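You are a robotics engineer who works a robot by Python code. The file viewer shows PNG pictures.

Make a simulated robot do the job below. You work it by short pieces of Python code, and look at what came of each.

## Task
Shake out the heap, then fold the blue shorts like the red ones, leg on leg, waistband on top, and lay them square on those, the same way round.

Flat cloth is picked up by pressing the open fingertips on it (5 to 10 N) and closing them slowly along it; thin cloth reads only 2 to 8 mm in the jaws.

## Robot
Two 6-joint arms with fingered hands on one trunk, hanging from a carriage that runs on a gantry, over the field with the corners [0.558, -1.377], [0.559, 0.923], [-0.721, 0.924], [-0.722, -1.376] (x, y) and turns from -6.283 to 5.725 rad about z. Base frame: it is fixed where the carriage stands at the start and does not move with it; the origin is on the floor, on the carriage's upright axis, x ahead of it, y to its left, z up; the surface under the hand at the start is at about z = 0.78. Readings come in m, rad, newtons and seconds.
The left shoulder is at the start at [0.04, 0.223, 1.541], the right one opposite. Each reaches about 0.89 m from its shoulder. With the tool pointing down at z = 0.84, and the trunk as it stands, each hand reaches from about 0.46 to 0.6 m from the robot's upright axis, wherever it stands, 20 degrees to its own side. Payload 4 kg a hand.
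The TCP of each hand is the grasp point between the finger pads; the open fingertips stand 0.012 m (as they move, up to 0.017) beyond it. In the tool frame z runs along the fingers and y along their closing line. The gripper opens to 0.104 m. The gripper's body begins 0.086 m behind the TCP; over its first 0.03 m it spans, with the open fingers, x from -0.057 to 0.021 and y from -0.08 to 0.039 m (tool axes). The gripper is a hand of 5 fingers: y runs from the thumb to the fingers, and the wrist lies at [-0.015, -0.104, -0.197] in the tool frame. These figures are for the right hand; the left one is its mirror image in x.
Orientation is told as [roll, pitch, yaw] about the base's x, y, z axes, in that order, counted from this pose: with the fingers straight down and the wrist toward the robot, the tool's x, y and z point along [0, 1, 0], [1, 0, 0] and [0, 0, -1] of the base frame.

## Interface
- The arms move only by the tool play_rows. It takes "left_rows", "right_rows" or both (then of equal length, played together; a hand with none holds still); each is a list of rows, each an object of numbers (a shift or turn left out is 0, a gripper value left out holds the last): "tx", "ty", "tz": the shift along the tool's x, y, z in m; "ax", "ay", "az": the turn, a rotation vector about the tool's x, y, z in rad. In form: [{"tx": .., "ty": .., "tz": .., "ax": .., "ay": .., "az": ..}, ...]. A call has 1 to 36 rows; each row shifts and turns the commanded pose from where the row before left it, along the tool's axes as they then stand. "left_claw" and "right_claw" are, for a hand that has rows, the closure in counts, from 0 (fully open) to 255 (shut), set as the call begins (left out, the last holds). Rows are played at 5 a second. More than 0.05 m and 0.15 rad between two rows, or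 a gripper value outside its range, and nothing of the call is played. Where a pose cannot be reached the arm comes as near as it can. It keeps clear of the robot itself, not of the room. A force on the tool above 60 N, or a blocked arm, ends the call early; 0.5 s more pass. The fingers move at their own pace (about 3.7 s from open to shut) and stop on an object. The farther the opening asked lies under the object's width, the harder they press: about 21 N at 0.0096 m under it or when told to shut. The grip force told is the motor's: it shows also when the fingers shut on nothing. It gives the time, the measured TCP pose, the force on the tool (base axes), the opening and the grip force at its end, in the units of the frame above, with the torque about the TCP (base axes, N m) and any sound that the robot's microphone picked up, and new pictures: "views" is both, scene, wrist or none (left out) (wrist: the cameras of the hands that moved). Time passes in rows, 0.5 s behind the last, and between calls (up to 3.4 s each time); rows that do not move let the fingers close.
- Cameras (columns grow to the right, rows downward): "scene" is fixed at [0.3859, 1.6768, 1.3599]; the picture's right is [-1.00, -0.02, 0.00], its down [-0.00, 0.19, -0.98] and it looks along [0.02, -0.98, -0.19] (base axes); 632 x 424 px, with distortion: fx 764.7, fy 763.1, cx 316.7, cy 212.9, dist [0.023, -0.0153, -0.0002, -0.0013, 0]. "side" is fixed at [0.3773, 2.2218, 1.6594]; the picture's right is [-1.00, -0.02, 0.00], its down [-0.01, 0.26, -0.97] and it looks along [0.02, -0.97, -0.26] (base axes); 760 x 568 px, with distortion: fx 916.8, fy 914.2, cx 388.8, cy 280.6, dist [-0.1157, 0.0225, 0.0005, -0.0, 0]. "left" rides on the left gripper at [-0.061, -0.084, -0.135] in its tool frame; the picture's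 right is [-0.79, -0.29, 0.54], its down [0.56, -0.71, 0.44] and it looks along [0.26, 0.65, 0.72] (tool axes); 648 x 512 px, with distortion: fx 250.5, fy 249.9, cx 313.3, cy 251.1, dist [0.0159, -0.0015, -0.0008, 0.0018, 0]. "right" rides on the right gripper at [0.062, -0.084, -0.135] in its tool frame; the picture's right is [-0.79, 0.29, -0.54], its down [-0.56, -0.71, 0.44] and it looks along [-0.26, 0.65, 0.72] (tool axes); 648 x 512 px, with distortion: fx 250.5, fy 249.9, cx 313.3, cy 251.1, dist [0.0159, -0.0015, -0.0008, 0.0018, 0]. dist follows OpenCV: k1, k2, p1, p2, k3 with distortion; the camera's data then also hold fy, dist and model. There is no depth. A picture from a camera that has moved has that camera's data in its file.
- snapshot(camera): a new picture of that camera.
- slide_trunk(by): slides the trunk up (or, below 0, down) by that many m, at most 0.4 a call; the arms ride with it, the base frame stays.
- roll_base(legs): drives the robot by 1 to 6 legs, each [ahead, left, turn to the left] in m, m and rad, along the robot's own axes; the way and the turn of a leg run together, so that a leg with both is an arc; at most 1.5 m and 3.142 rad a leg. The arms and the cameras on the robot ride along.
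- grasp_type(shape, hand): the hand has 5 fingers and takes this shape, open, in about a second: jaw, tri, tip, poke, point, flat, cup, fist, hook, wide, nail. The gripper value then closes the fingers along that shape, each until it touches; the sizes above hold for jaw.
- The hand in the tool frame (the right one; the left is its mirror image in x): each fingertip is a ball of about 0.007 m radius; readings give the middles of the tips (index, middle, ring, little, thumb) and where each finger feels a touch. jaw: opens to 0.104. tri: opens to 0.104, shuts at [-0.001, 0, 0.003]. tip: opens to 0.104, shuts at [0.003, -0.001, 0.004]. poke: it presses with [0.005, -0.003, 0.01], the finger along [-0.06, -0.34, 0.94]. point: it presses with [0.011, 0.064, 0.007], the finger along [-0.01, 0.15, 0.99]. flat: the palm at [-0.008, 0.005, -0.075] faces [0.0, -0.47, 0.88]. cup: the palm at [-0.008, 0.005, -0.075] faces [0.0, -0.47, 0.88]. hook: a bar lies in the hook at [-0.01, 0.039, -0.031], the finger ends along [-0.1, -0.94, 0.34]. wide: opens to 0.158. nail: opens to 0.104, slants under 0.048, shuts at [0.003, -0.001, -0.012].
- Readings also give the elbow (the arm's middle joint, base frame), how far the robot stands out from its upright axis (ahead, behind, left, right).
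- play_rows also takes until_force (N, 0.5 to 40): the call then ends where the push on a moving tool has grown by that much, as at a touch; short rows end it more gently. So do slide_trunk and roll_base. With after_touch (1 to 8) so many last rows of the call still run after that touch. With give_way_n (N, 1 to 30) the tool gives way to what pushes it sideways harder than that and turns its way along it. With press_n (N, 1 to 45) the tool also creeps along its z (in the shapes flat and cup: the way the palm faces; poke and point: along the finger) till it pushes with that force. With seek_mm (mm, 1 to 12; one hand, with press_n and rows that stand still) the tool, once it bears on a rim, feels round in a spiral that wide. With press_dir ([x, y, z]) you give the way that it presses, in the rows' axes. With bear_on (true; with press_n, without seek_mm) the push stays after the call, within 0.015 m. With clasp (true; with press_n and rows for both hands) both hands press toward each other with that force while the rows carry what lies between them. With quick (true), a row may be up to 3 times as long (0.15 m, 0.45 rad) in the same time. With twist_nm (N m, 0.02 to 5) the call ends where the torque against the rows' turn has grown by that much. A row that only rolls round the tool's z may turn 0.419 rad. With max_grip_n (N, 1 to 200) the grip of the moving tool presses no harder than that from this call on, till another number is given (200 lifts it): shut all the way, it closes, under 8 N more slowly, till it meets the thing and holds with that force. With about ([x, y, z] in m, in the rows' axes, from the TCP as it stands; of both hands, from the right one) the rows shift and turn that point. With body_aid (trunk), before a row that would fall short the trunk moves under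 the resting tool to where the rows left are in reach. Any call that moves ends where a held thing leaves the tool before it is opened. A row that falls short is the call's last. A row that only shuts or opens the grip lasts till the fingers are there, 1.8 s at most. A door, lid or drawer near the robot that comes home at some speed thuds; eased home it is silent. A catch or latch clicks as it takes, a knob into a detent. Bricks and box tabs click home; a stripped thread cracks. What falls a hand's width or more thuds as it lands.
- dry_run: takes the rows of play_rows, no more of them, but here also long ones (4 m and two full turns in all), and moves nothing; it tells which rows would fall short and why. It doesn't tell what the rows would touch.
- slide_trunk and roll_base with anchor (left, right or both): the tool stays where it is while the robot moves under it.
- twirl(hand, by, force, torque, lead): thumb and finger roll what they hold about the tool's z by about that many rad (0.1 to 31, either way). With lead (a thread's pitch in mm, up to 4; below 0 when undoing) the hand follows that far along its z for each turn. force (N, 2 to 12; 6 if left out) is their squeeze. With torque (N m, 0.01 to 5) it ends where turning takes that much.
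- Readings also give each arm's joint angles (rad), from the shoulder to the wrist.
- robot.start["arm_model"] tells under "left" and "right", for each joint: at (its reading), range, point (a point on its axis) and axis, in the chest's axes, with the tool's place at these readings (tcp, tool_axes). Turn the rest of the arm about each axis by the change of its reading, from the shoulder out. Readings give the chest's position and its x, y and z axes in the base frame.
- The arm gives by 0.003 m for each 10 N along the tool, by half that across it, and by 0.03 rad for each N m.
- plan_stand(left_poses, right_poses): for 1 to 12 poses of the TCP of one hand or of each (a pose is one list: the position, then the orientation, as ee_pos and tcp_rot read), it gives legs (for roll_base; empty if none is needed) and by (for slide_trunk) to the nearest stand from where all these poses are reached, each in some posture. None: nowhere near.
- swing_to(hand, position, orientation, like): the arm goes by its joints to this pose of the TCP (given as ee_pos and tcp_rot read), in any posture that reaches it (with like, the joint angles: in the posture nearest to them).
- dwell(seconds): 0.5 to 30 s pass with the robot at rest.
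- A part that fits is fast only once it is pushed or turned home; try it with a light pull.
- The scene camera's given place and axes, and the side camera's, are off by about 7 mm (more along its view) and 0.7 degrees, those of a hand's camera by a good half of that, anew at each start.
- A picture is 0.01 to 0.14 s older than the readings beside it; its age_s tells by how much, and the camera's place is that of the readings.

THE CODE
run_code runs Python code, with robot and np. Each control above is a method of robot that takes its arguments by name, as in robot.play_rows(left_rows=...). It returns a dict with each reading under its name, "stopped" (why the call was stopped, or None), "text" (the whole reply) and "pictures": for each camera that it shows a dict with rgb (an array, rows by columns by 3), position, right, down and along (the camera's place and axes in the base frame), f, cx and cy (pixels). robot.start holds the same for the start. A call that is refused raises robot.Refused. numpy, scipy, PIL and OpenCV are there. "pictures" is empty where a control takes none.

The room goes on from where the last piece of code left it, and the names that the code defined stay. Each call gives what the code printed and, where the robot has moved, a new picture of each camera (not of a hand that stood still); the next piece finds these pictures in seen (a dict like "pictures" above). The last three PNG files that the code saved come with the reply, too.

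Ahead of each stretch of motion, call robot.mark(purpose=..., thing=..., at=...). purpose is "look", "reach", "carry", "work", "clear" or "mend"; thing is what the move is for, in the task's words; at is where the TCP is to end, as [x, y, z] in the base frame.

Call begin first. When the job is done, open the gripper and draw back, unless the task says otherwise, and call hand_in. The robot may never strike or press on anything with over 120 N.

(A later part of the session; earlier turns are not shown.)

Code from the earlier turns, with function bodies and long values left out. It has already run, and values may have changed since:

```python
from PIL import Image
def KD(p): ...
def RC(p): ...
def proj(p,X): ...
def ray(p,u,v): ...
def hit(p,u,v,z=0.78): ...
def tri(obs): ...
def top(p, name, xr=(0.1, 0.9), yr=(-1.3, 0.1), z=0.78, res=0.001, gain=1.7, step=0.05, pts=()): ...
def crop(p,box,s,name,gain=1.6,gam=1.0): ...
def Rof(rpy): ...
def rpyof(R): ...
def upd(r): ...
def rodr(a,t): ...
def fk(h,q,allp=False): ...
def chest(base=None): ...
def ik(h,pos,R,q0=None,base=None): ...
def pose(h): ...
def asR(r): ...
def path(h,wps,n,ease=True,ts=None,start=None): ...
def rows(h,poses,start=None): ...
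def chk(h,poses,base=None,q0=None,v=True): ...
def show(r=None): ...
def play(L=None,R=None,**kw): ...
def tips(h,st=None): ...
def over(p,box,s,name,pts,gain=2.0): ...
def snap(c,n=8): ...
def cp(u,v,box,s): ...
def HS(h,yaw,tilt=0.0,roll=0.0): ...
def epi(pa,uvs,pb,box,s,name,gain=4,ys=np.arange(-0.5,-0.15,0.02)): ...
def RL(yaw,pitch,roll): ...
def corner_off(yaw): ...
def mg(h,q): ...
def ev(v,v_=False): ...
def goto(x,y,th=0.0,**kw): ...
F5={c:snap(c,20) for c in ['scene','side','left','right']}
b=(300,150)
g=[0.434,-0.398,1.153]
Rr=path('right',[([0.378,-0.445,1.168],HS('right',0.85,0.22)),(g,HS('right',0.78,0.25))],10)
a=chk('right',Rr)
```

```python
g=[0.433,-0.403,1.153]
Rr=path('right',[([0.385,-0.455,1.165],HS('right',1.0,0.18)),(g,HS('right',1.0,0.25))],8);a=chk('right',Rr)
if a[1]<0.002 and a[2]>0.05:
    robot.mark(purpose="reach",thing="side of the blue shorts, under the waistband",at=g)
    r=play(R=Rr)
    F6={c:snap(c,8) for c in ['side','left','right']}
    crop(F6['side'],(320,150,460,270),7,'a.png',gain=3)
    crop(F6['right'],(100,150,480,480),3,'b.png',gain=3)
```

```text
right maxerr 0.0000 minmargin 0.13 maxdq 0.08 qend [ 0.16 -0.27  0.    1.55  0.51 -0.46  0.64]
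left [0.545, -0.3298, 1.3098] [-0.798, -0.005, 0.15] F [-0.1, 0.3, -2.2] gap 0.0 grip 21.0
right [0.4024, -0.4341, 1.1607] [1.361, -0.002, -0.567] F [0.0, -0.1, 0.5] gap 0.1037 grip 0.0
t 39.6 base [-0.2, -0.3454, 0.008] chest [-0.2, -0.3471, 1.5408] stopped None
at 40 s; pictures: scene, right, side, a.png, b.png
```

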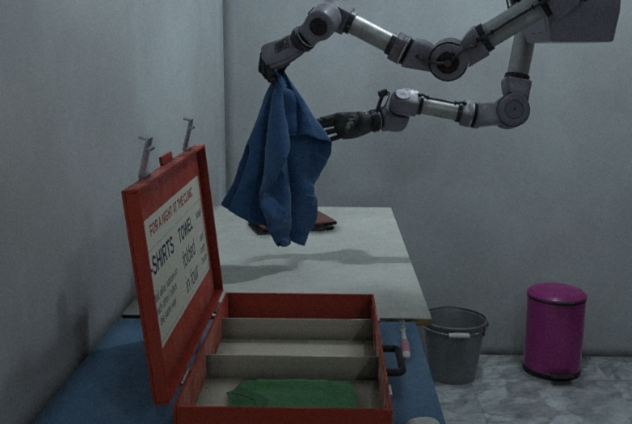

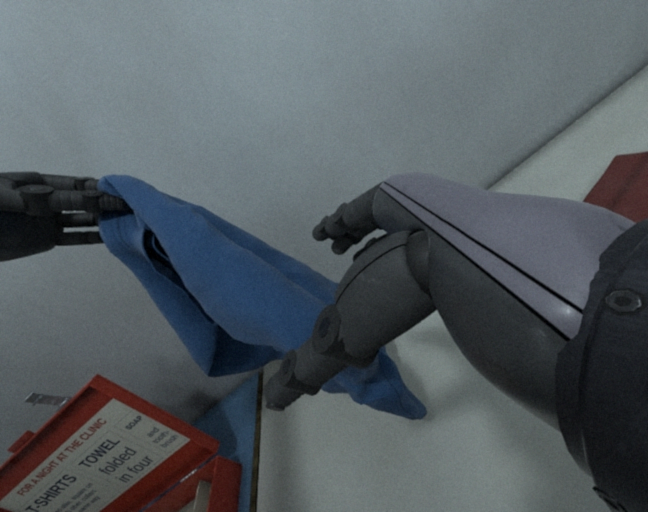

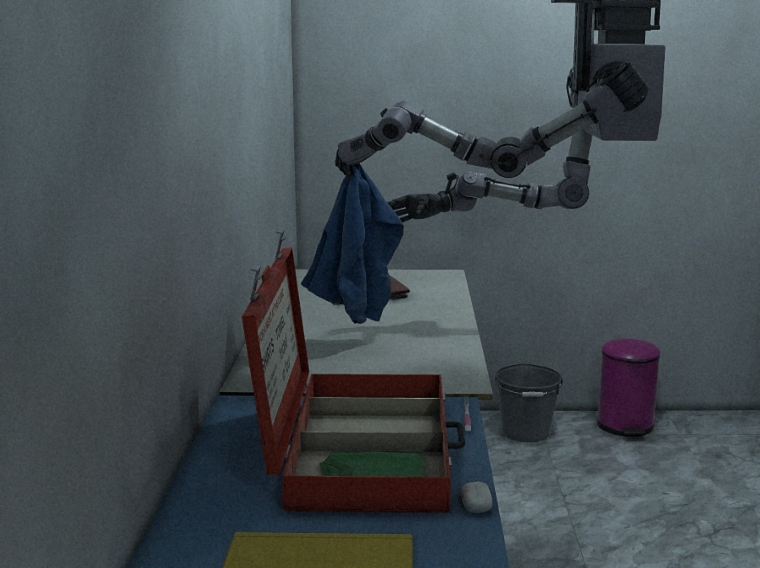

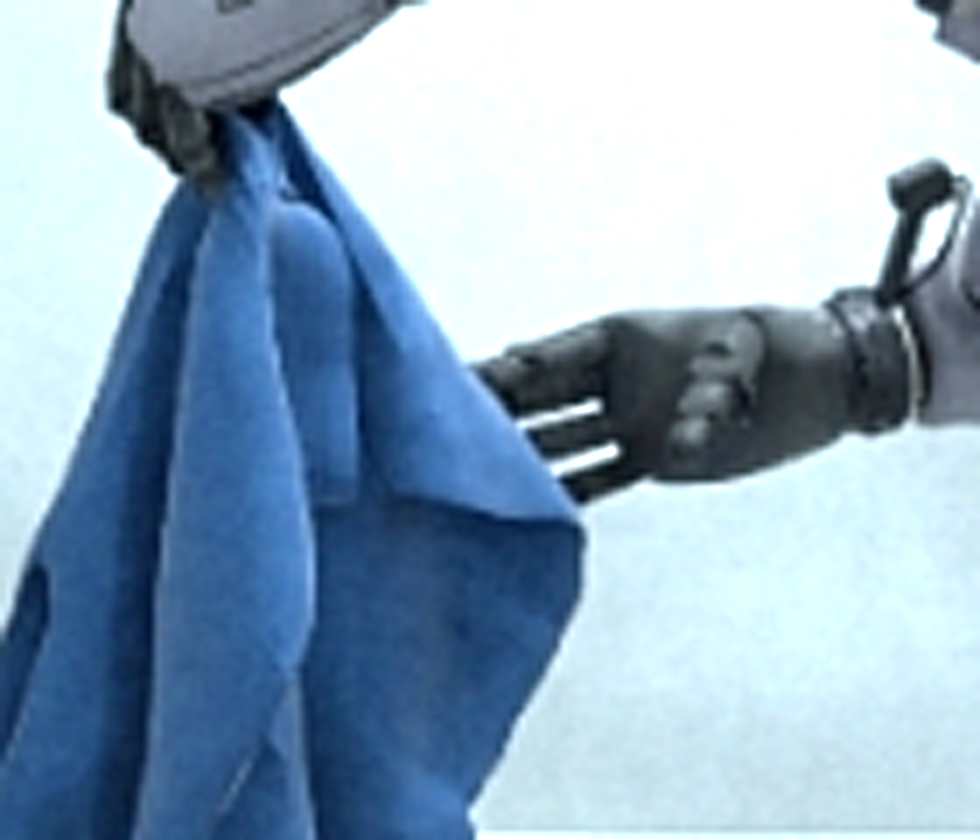

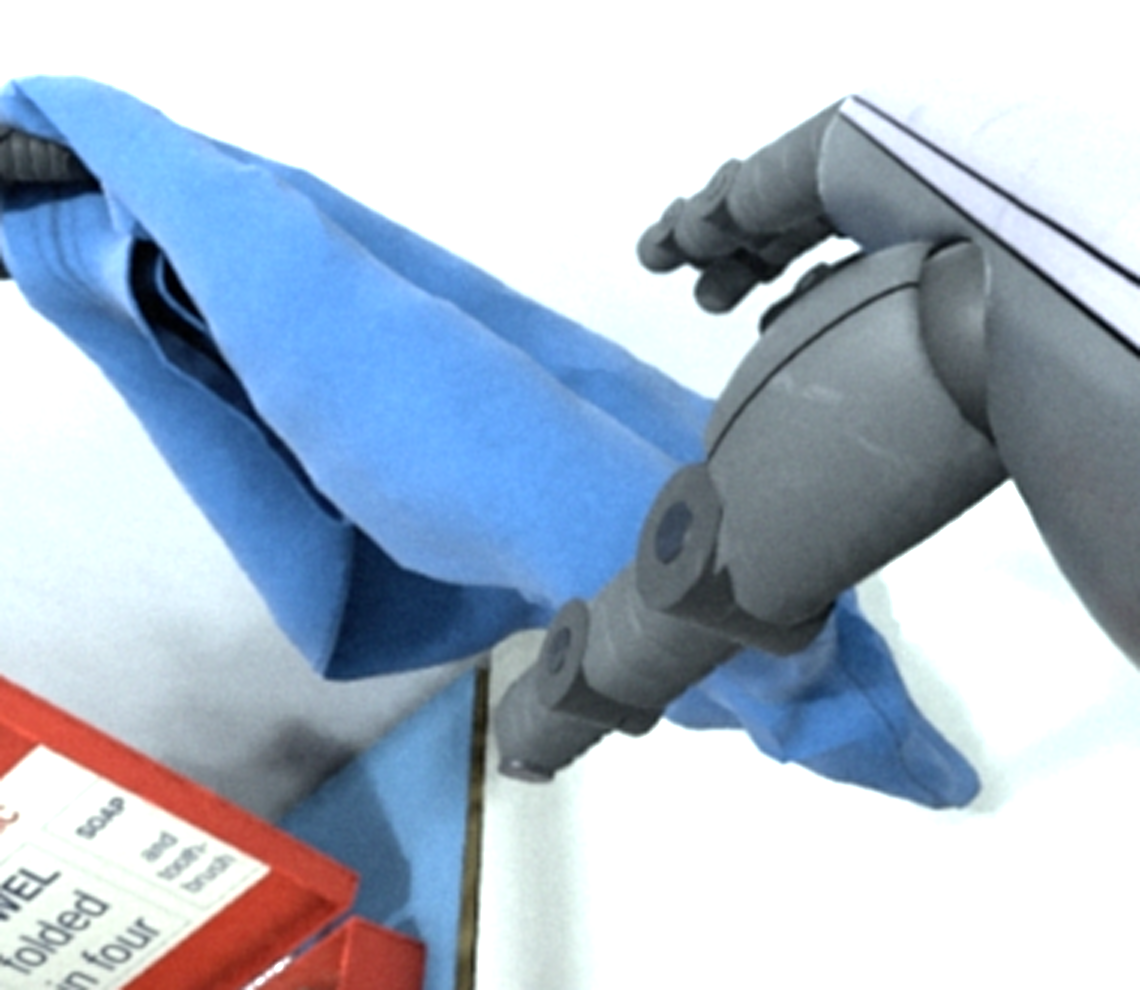

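```python
print(r['text'])
Rr=path('right',[(g,HS('right',1.0,0.25))],4)
d=robot.dry_run(right_rows=rows('right',Rr));print(d['text'])
```

```text
time_s: 39.6
left_ee_pos: [0.545, -0.3298, 1.3098]
left_tcp_rot: [-0.798, -0.005, 0.15]
left_wrist_force: [-0.1, 0.3, -2.2]
left_ft_torque: [0.02, -0.02, -0.03]
left_finger_gap: 0.0
left_grip_force: 21.0
left_shape: jaw
left_fingertips: [[-0.0046, 0.0031, 0.0043], [0.0104, 0.0066, 0.0052], [0.0267, -0.0003, 0.0013], [0.0425, 0.0014, -0.0121], [0.0049, -0.01, 0.003]]
left_joint angles: [0.873, -0.267, 0.0, 1.147, 0.258, -1.147, 0.552]
left_elbow: [0.113, -0.212, 1.35]
right_ee_pos: [0.4024, -0.4341, 1.1607]
right_tcp_rot: [1.361, -0.002, -0.567]
right_wrist_force: [0.0, -0.1, 0.5]
right_ft_torque: [-0.05, 0.08, 0.01]
right_finger_gap: 0.1037
right_grip_force: 0.0
right_shape: jaw
right_fingertips: [[0.011, 0.0572, 0.0027], [-0.0094, 0.0591, 0.0037], [-0.0309, 0.059, -0.0001], [-0.0551, 0.0546, -0.018], [0.0, -0.059, 0.0024]]
right_joint angles: [0.061, -0.199, 0.0, 1.691, 0.616, -0.499, 0.628]
right_elbow: [-0.108, -0.501, 1.206]
right hand out of reach, approached as far as the arm can: row 5 (row 5: the arm would meet the robot's body; short by 0.004 m and 0.0 rad)
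right joints allow a turn about the tool's z of: [0.0, -0.175]
trunk travel left (down, up): [-0.714, 0.086]
robot x, y, heading: [-0.2, -0.3454, 0.008]
stands out: [0.79, 0.09, 0.29, 0.29]
chest position: [-0.2, -0.3471, 1.5408]
chest axes: [[1.0, 0.0086, -0.0001], [-0.0086, 1.0, 0.0], [0.0001, 0.0, 1.0]]
right hand would fall short: row 1, 2, 3, 4 (row 1: the arm would meet the robot's body; short by 0.009 m and 0.0 rad; another posture of the arm reaches the last pose; with body_aid the robot looks for a place from which the rows are in reach)
right fingertips at the last pose, as now bent (base frame): [[0.485, -0.43, 1.163], [0.484, -0.434, 1.142], [0.479, -0.441, 1.123], [0.463, -0.459, 1.104], [0.385, -0.369, 1.152]]
at 40 s; pictures: scene, side
```

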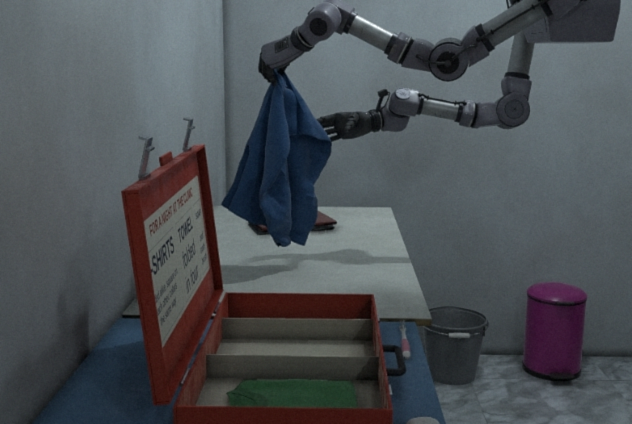

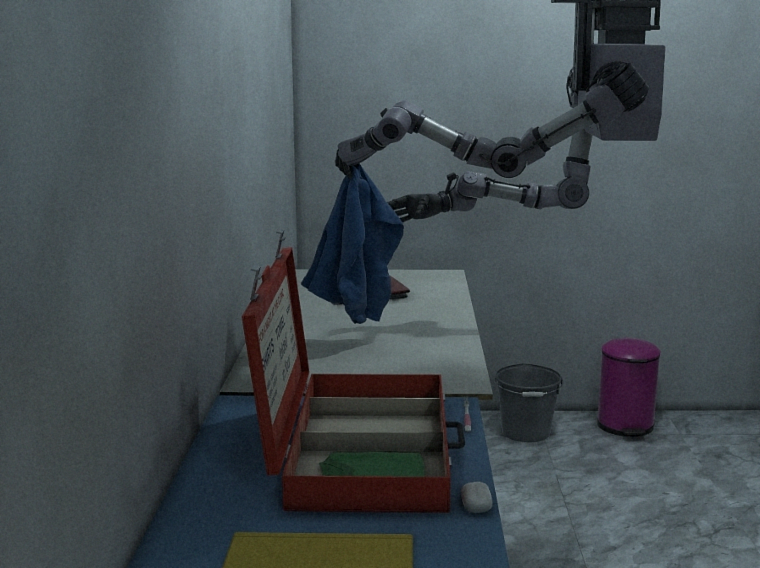

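```python
def dry(L=None,R=None,v=True):
    a={}
    if L is not None: a['left_rows']=rows('left',L)
    if R is not None: a['right_rows']=rows('right',R)
    t=robot.dry_run(**a)['text']
    bad=[l for l in t.split('\n') if 'short' in l and 'fall' in l and 'no row' not in l]
    if v: print('DRY',bad if bad else 'ok')
    return not bad
def play(L=None,R=None,**kw):
    a={}
    if L is not None: a['left_rows']=rows('left',L)
    if R is not None: a['right_rows']=rows('right',R)
    r=upd(robot.play_rows(**a,**kw)); show()
    for l in r['text'].split('\n'):
        if not any(l.startswith(k) for k in ['time_s','left_','right_','trunk','robot x','stands','chest','left joints','right joints']): print('>>',l)
    return r
g=[0.430,-0.404,1.153]
Rr=path('right',[(g,HS('right',1.2,0.25))],5);a=chk('right',Rr)
if dry(R=Rr):
    r=play(R=Rr)
    F6={c:snap(c,8) for c in ['side','left','right']}
    crop(F6['side'],(320,150,460,270),7,'a.png',gain=3)
    crop(F6['right'],(100,150,480,480),3,'b.png',gain=3)
```

```text
right maxerr 0.0000 minmargin 0.21 maxdq 0.05 qend [ 0.21 -0.14  0.    1.53  0.83 -0.64  0.45]
DRY ok
left [0.5451, -0.3299, 1.3098] [-0.798, -0.005, 0.15] F [0.2, 0.4, -2.4] gap 0.0 grip 21.1
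right [0.4309, -0.4046, 1.153] [1.326, -0.002, -0.377] F [0.0, -0.4, 0.8] gap 0.1037 grip 0.0
t 41.2 base [-0.2, -0.3454, 0.008] chest [-0.2, -0.3471, 1.5408] stopped None
at 41 s; pictures: scene, right, side, a.png, b.png
```

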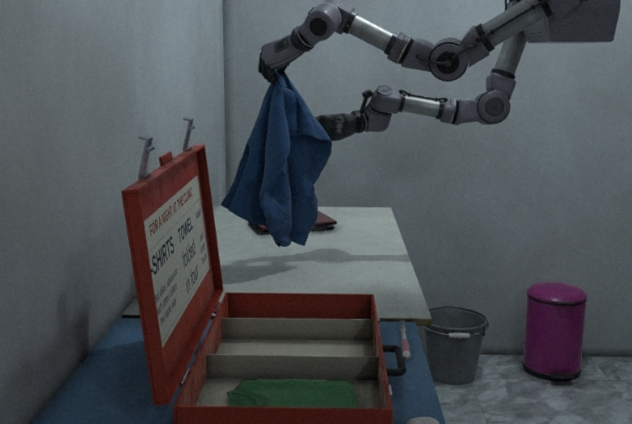

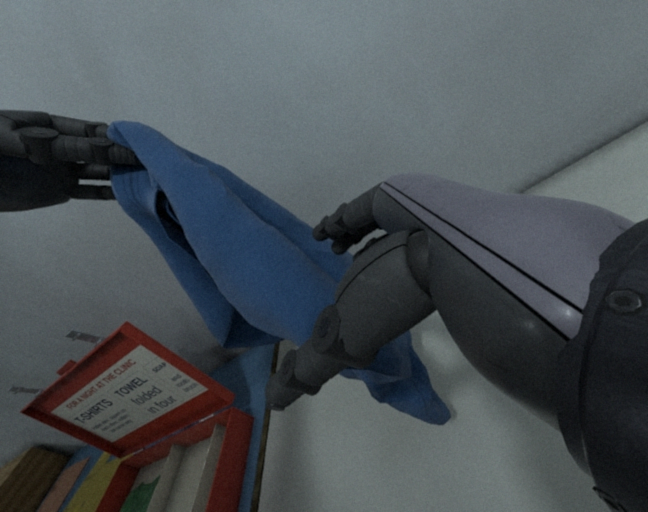

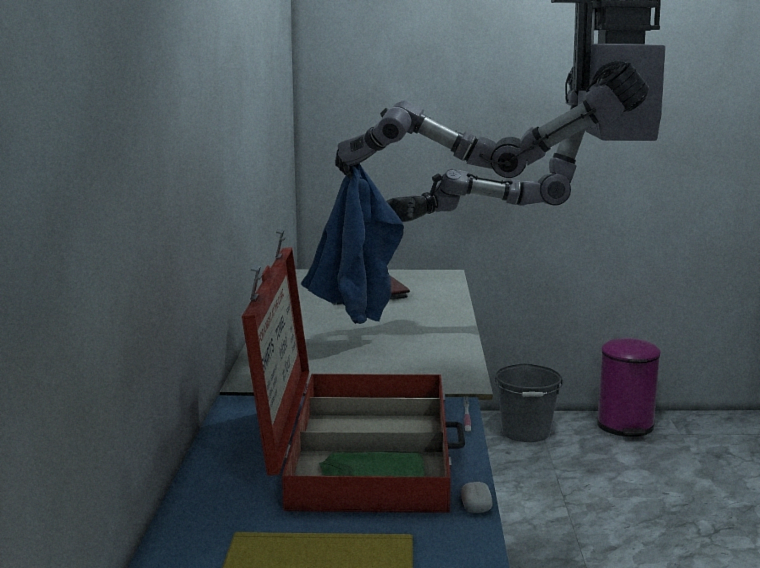

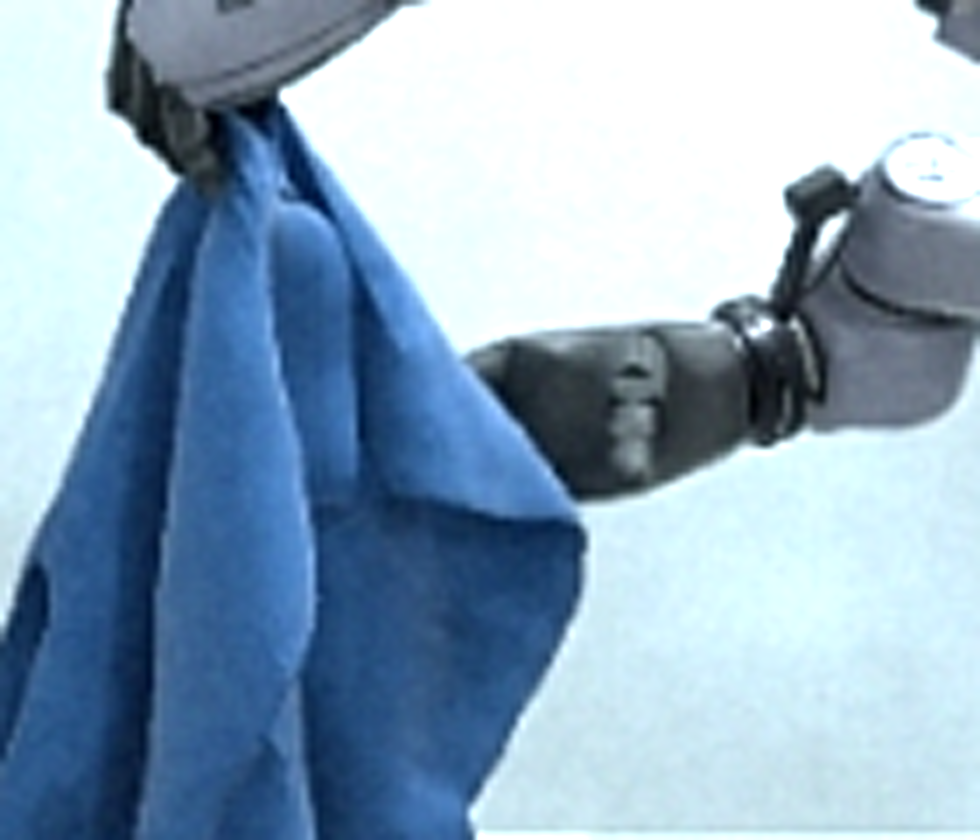

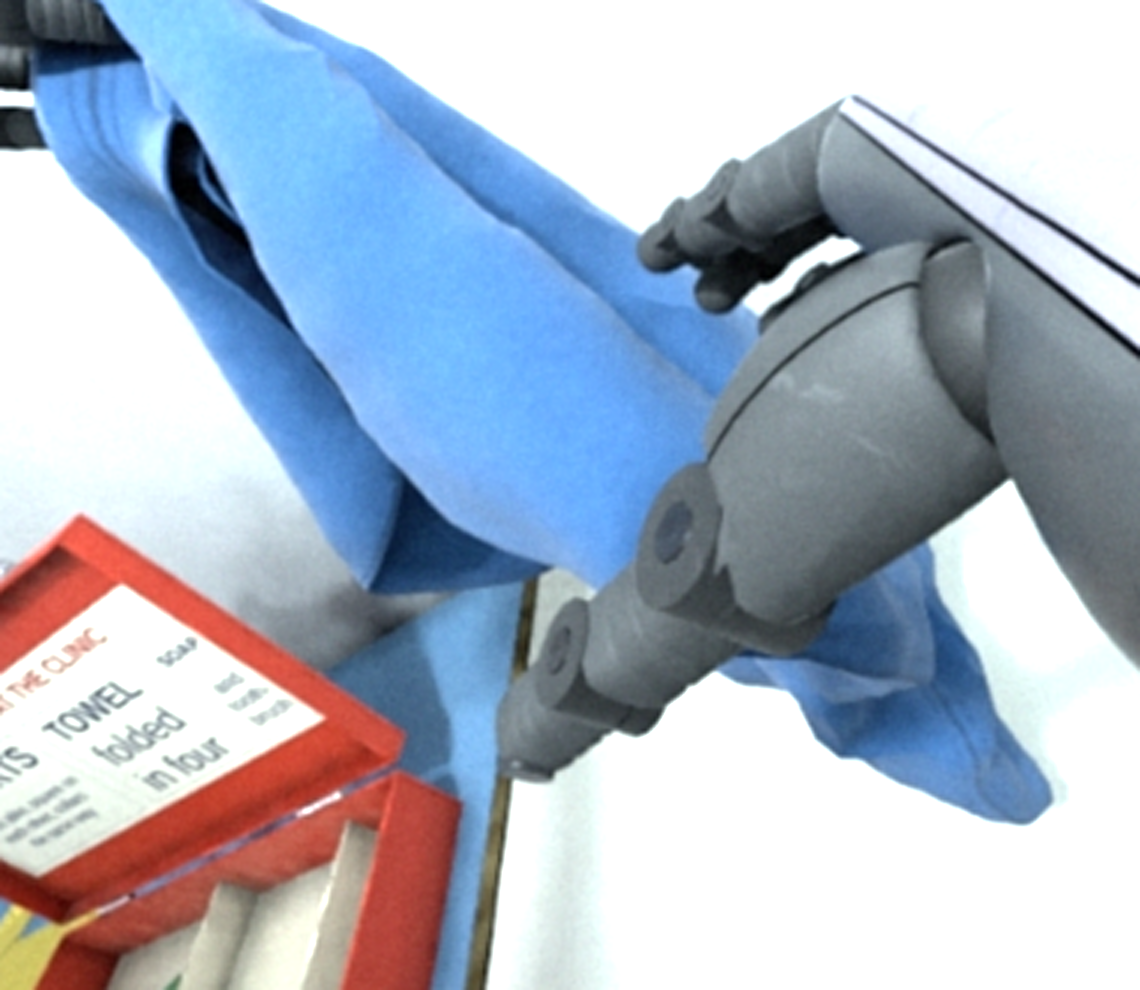

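```python
g=[0.438,-0.385,1.153]
Rr=path('right',[(g,HS('right',1.22,0.22))],4);Rr+= [Rr[-1]]*13
if dry(R=Rr):
    r=play(R=Rr,right_claw=255)
    F6={c:snap(c,8) for c in ['side','left','right']}
    crop(F6['side'],(320,150,460,270),7,'a.png',gain=3)
    crop(F6['right'],(100,150,480,480),3,'b.png',gain=3)
    crop(F6['left'],(150,270,420,512),4,'c.png',gain=2.5)
```

```text
DRY ok
left [0.5449, -0.3297, 1.3097] [-0.798, -0.005, 0.15] F [0.0, 0.4, -2.5] gap 0.0 grip 20.9
right [0.4372, -0.3849, 1.152] [1.344, 0.007, -0.352] F [0.2, -0.3, 0.8] gap 0.0 grip 15.1
t 45.1 base [-0.2, -0.3454, 0.008] chest [-0.2001, -0.3471, 1.5408] stopped None
at 46 s; pictures: scene, right, side, a.png, b.png, c.png
```

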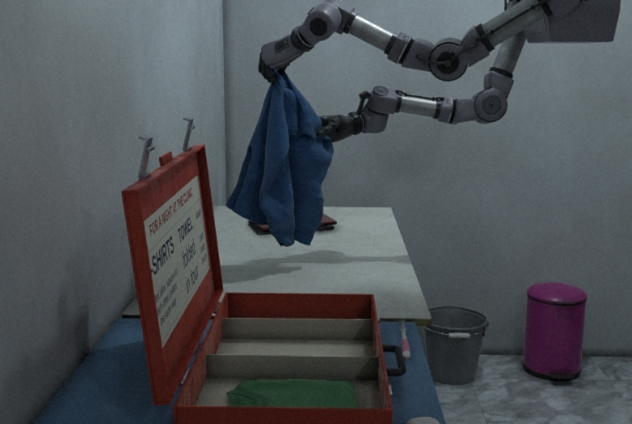

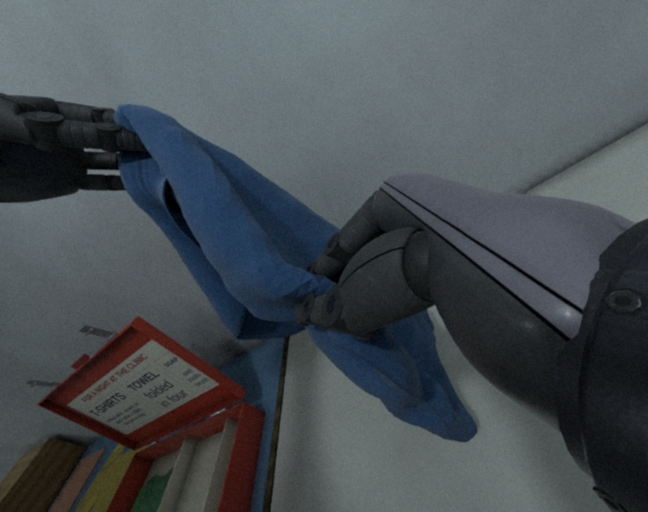

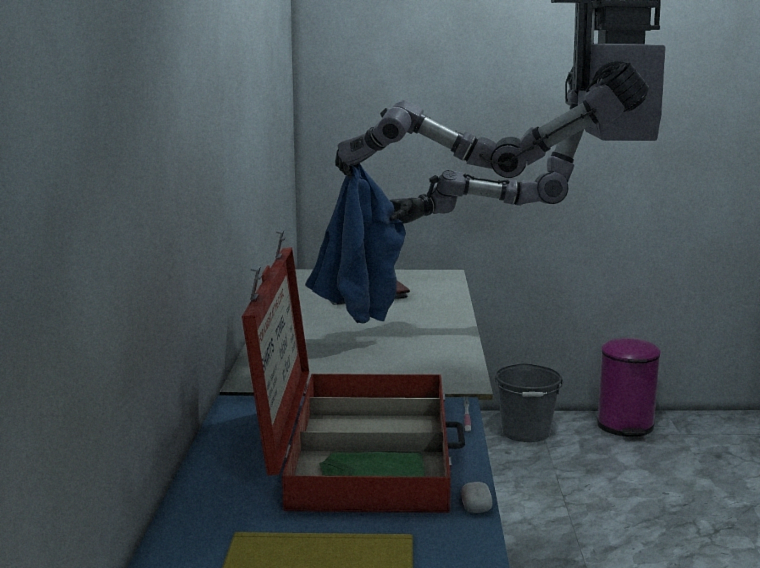

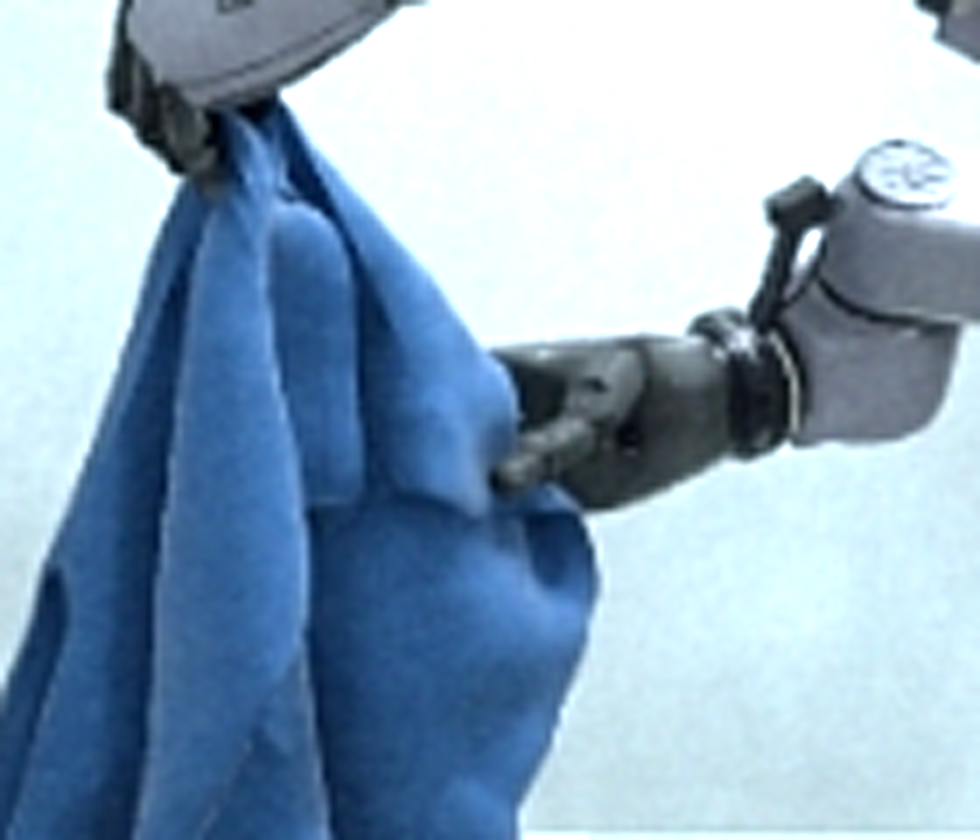

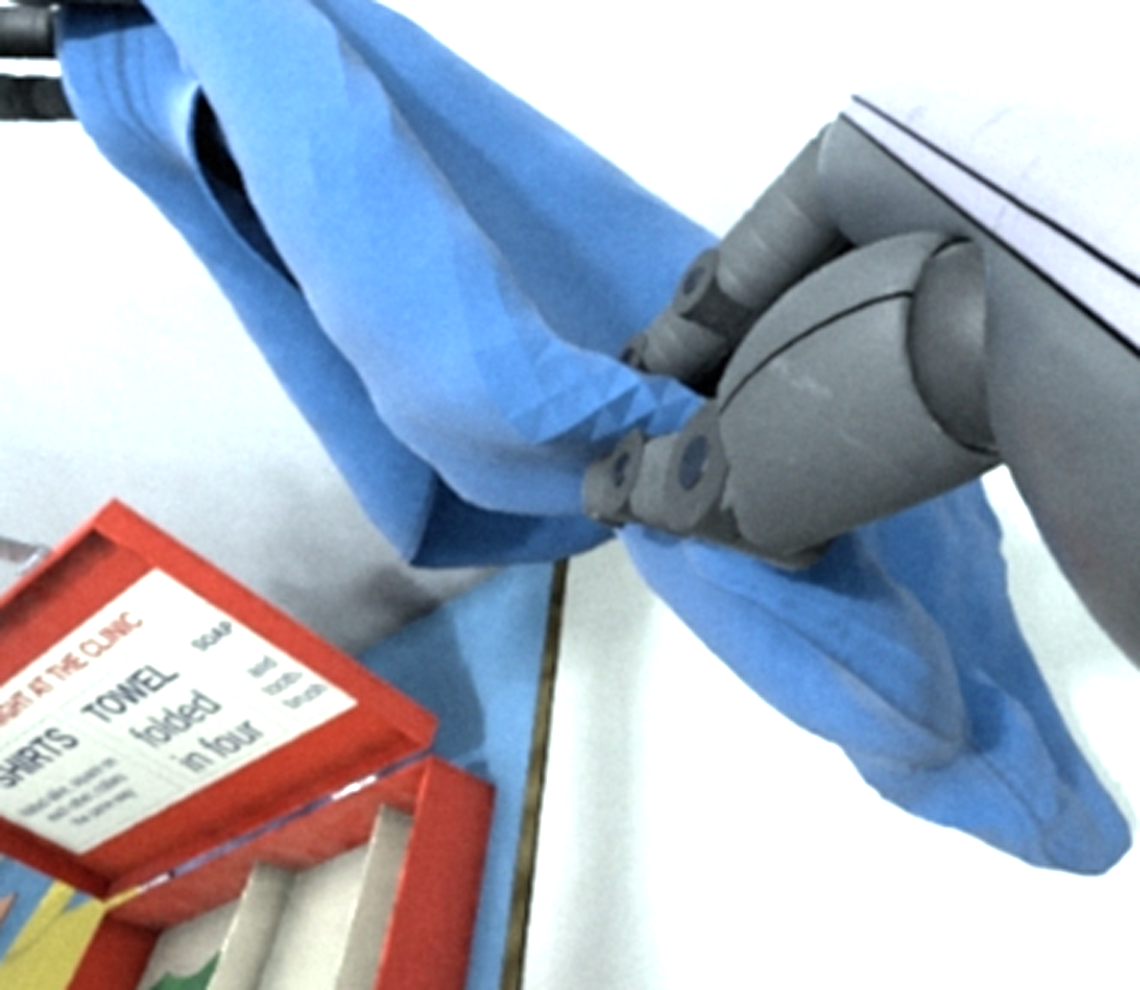

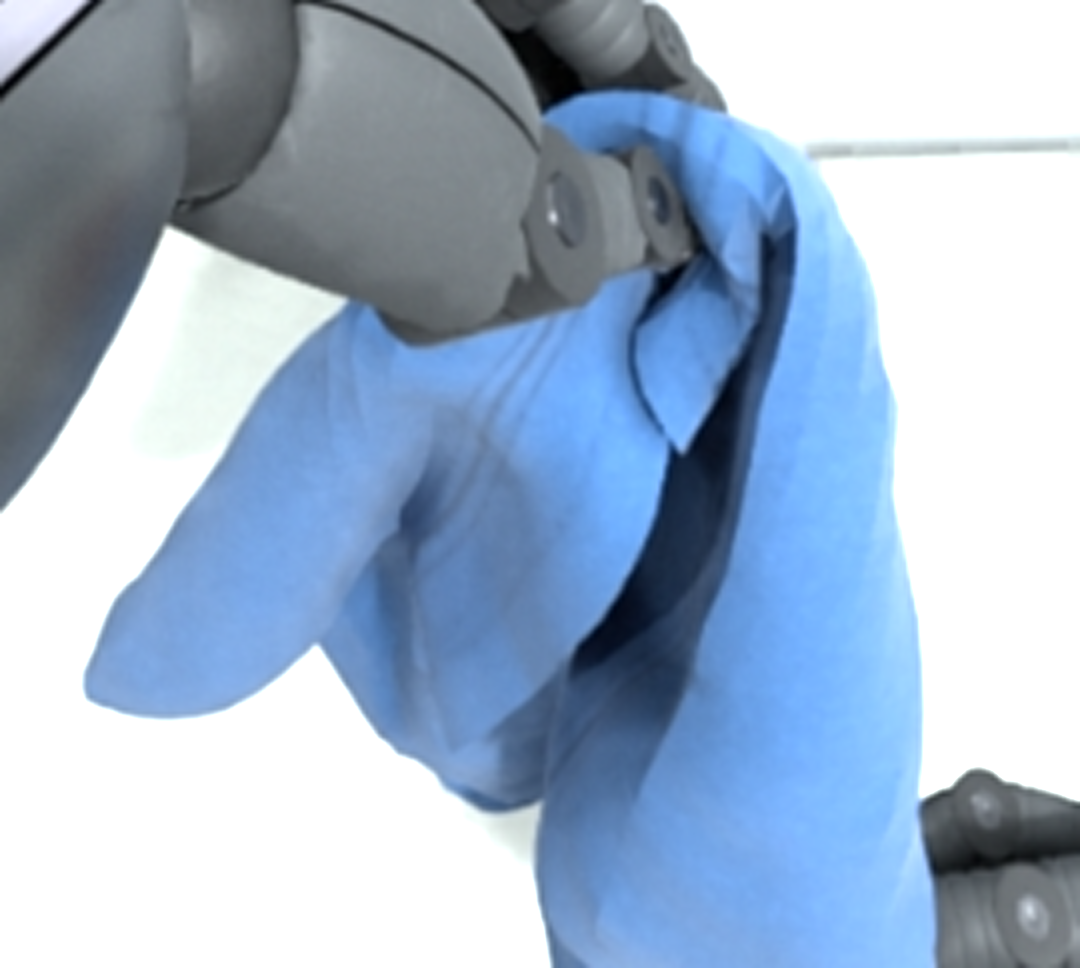

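```python
pr=[0.485,-0.475,1.36]
Rr=path('right',[([0.44,-0.46,1.24],HS('right',1.25,0.5)),(pr,[0.35,-0.45,0.45])],14)
L=path('left',[([0.54,-0.315,1.27],None)],14)
chk('right',Rr);chk('left',L)
print([round(float(np.linalg.norm(a[0]-b[0])),3) for a,b in zip(L,Rr)])
if dry(L,Rr):
    robot.mark(purpose="work",thing="shake out the blue shorts",at=pr)
    r=play(L,Rr)
    crop(snap('side'),(280,90,480,350),4.2,'a.png',gain=3)
```

```text
right maxerr 0.0000 minmargin 0.25 maxdq 0.11 qend [ 0.74  0.03  0.    1.61  0.71 -1.39 -0.16]
left maxerr 0.0000 minmargin 0.14 maxdq 0.01 qend [ 0.81 -0.23  0.    1.14  0.3  -1.09  0.5 ]
[0.191, 0.184, 0.181, 0.181, 0.177, 0.175, 0.174, 0.176, 0.179, 0.182, 0.185, 0.188, 0.19, 0.192]
DRY ok
left [0.5398, -0.3152, 1.2703] [-0.799, -0.003, 0.15] F [-0.3, 0.1, -1.0] gap 0.0 grip 21.2
right [0.4847, -0.4749, 1.3599] [0.349, -0.457, 0.456] F [0.3, 0.2, -1.2] gap 0.0 grip 20.9
t 48.8 base [-0.2, -0.3454, 0.008] chest [-0.2001, -0.3471, 1.5408] stopped None
at 49 s; pictures: scene, right, left, side, a.png
```

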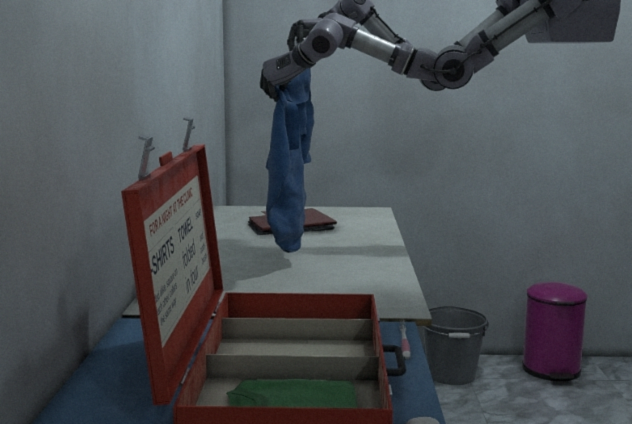

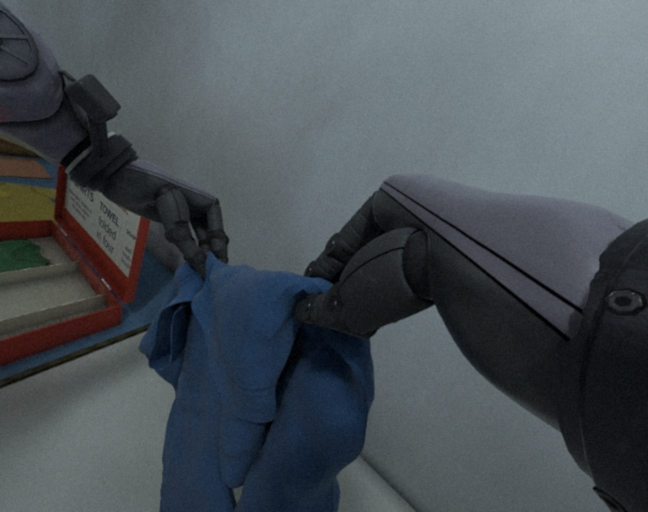

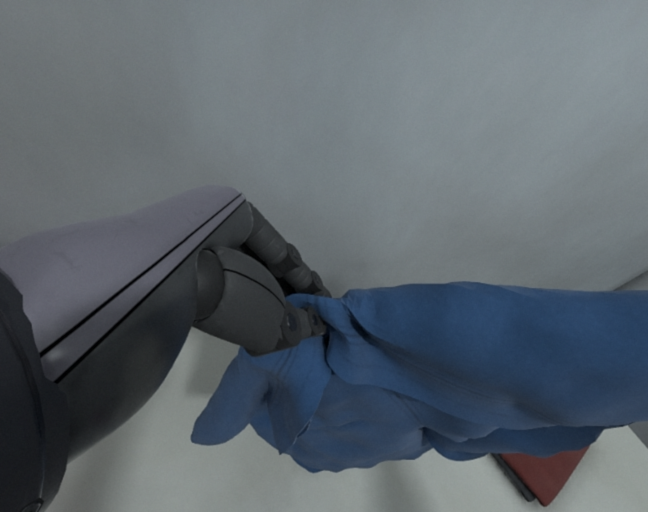

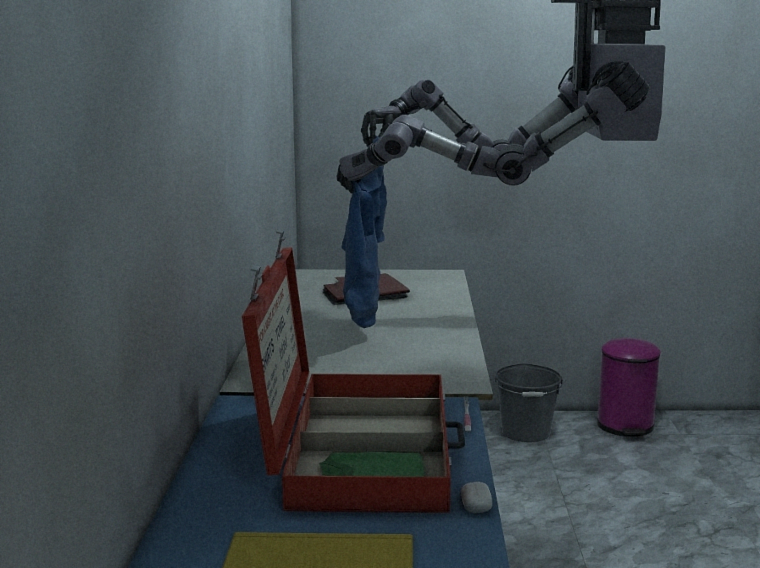

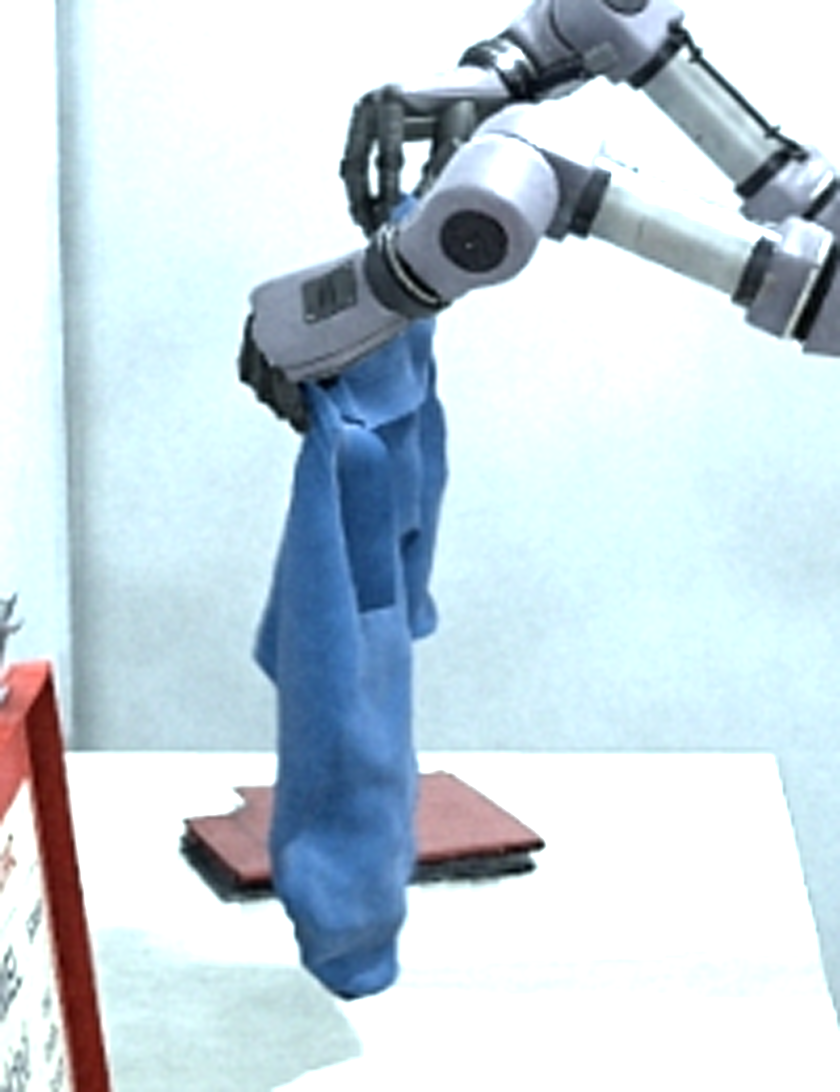

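```python
pl=[0.42,-0.19,1.05];pr=[0.50,-0.41,1.42]
p0,R_=pose('left')
L=path('left',[(p0+[0,0.004,0.004],None),([0.525,-0.245,1.285],RL(0.15,0,-0.85)),([0.46,-0.17,1.17],HS('left',-1.25,0.45)),(pl,HS('left',-1.15,0.2))],24,ease=False,ts=[0,4,11,18,24])
p1,R1_=pose('right')
Rr=path('right',[(p1+[0,0,0.01],None),(pr,[0.35,-0.45,0.5])],24,ease=False,ts=[0,9,24])
chk('right',Rr);chk('left',L)
if dry(L,Rr):
    robot.mark(purpose="reach",thing="free end of the waistband of the blue shorts",at=pl)
    r=play(L,Rr,left_claw=0)
    F7={c:snap(c,15) for c in ['side','scene','left','right']}
    crop(F7['side'],(300,90,480,350),4.2,'a.png',gain=3)
    crop(F7['left'],(0,0,648,512),2,'b.png',gain=2.6)
```

```text
right maxerr 0.0000 minmargin 0.28 maxdq 0.02 qend [ 0.9  -0.12  0.    1.51  0.59 -1.45 -0.15]
left maxerr 0.0000 minmargin 0.17 maxdq 0.22 qend [ 0.27  0.13  0.    1.12  1.68 -0.55 -0.2 ]
DRY ok
left [0.4203, -0.1903, 1.0502] [-1.374, 0.002, 0.419] F [-0.2, 0.1, 0.1] gap 0.098 grip 0.1
right [0.5006, -0.4102, 1.4208] [0.353, -0.45, 0.499] F [0.1, -0.1, -2.1] gap 0.0 grip 20.5
t 59.1 base [-0.2, -0.3454, 0.008] chest [-0.2001, -0.3471, 1.5408] stopped None
at 61 s; pictures: scene, right, left, side, a.png, b.png
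```

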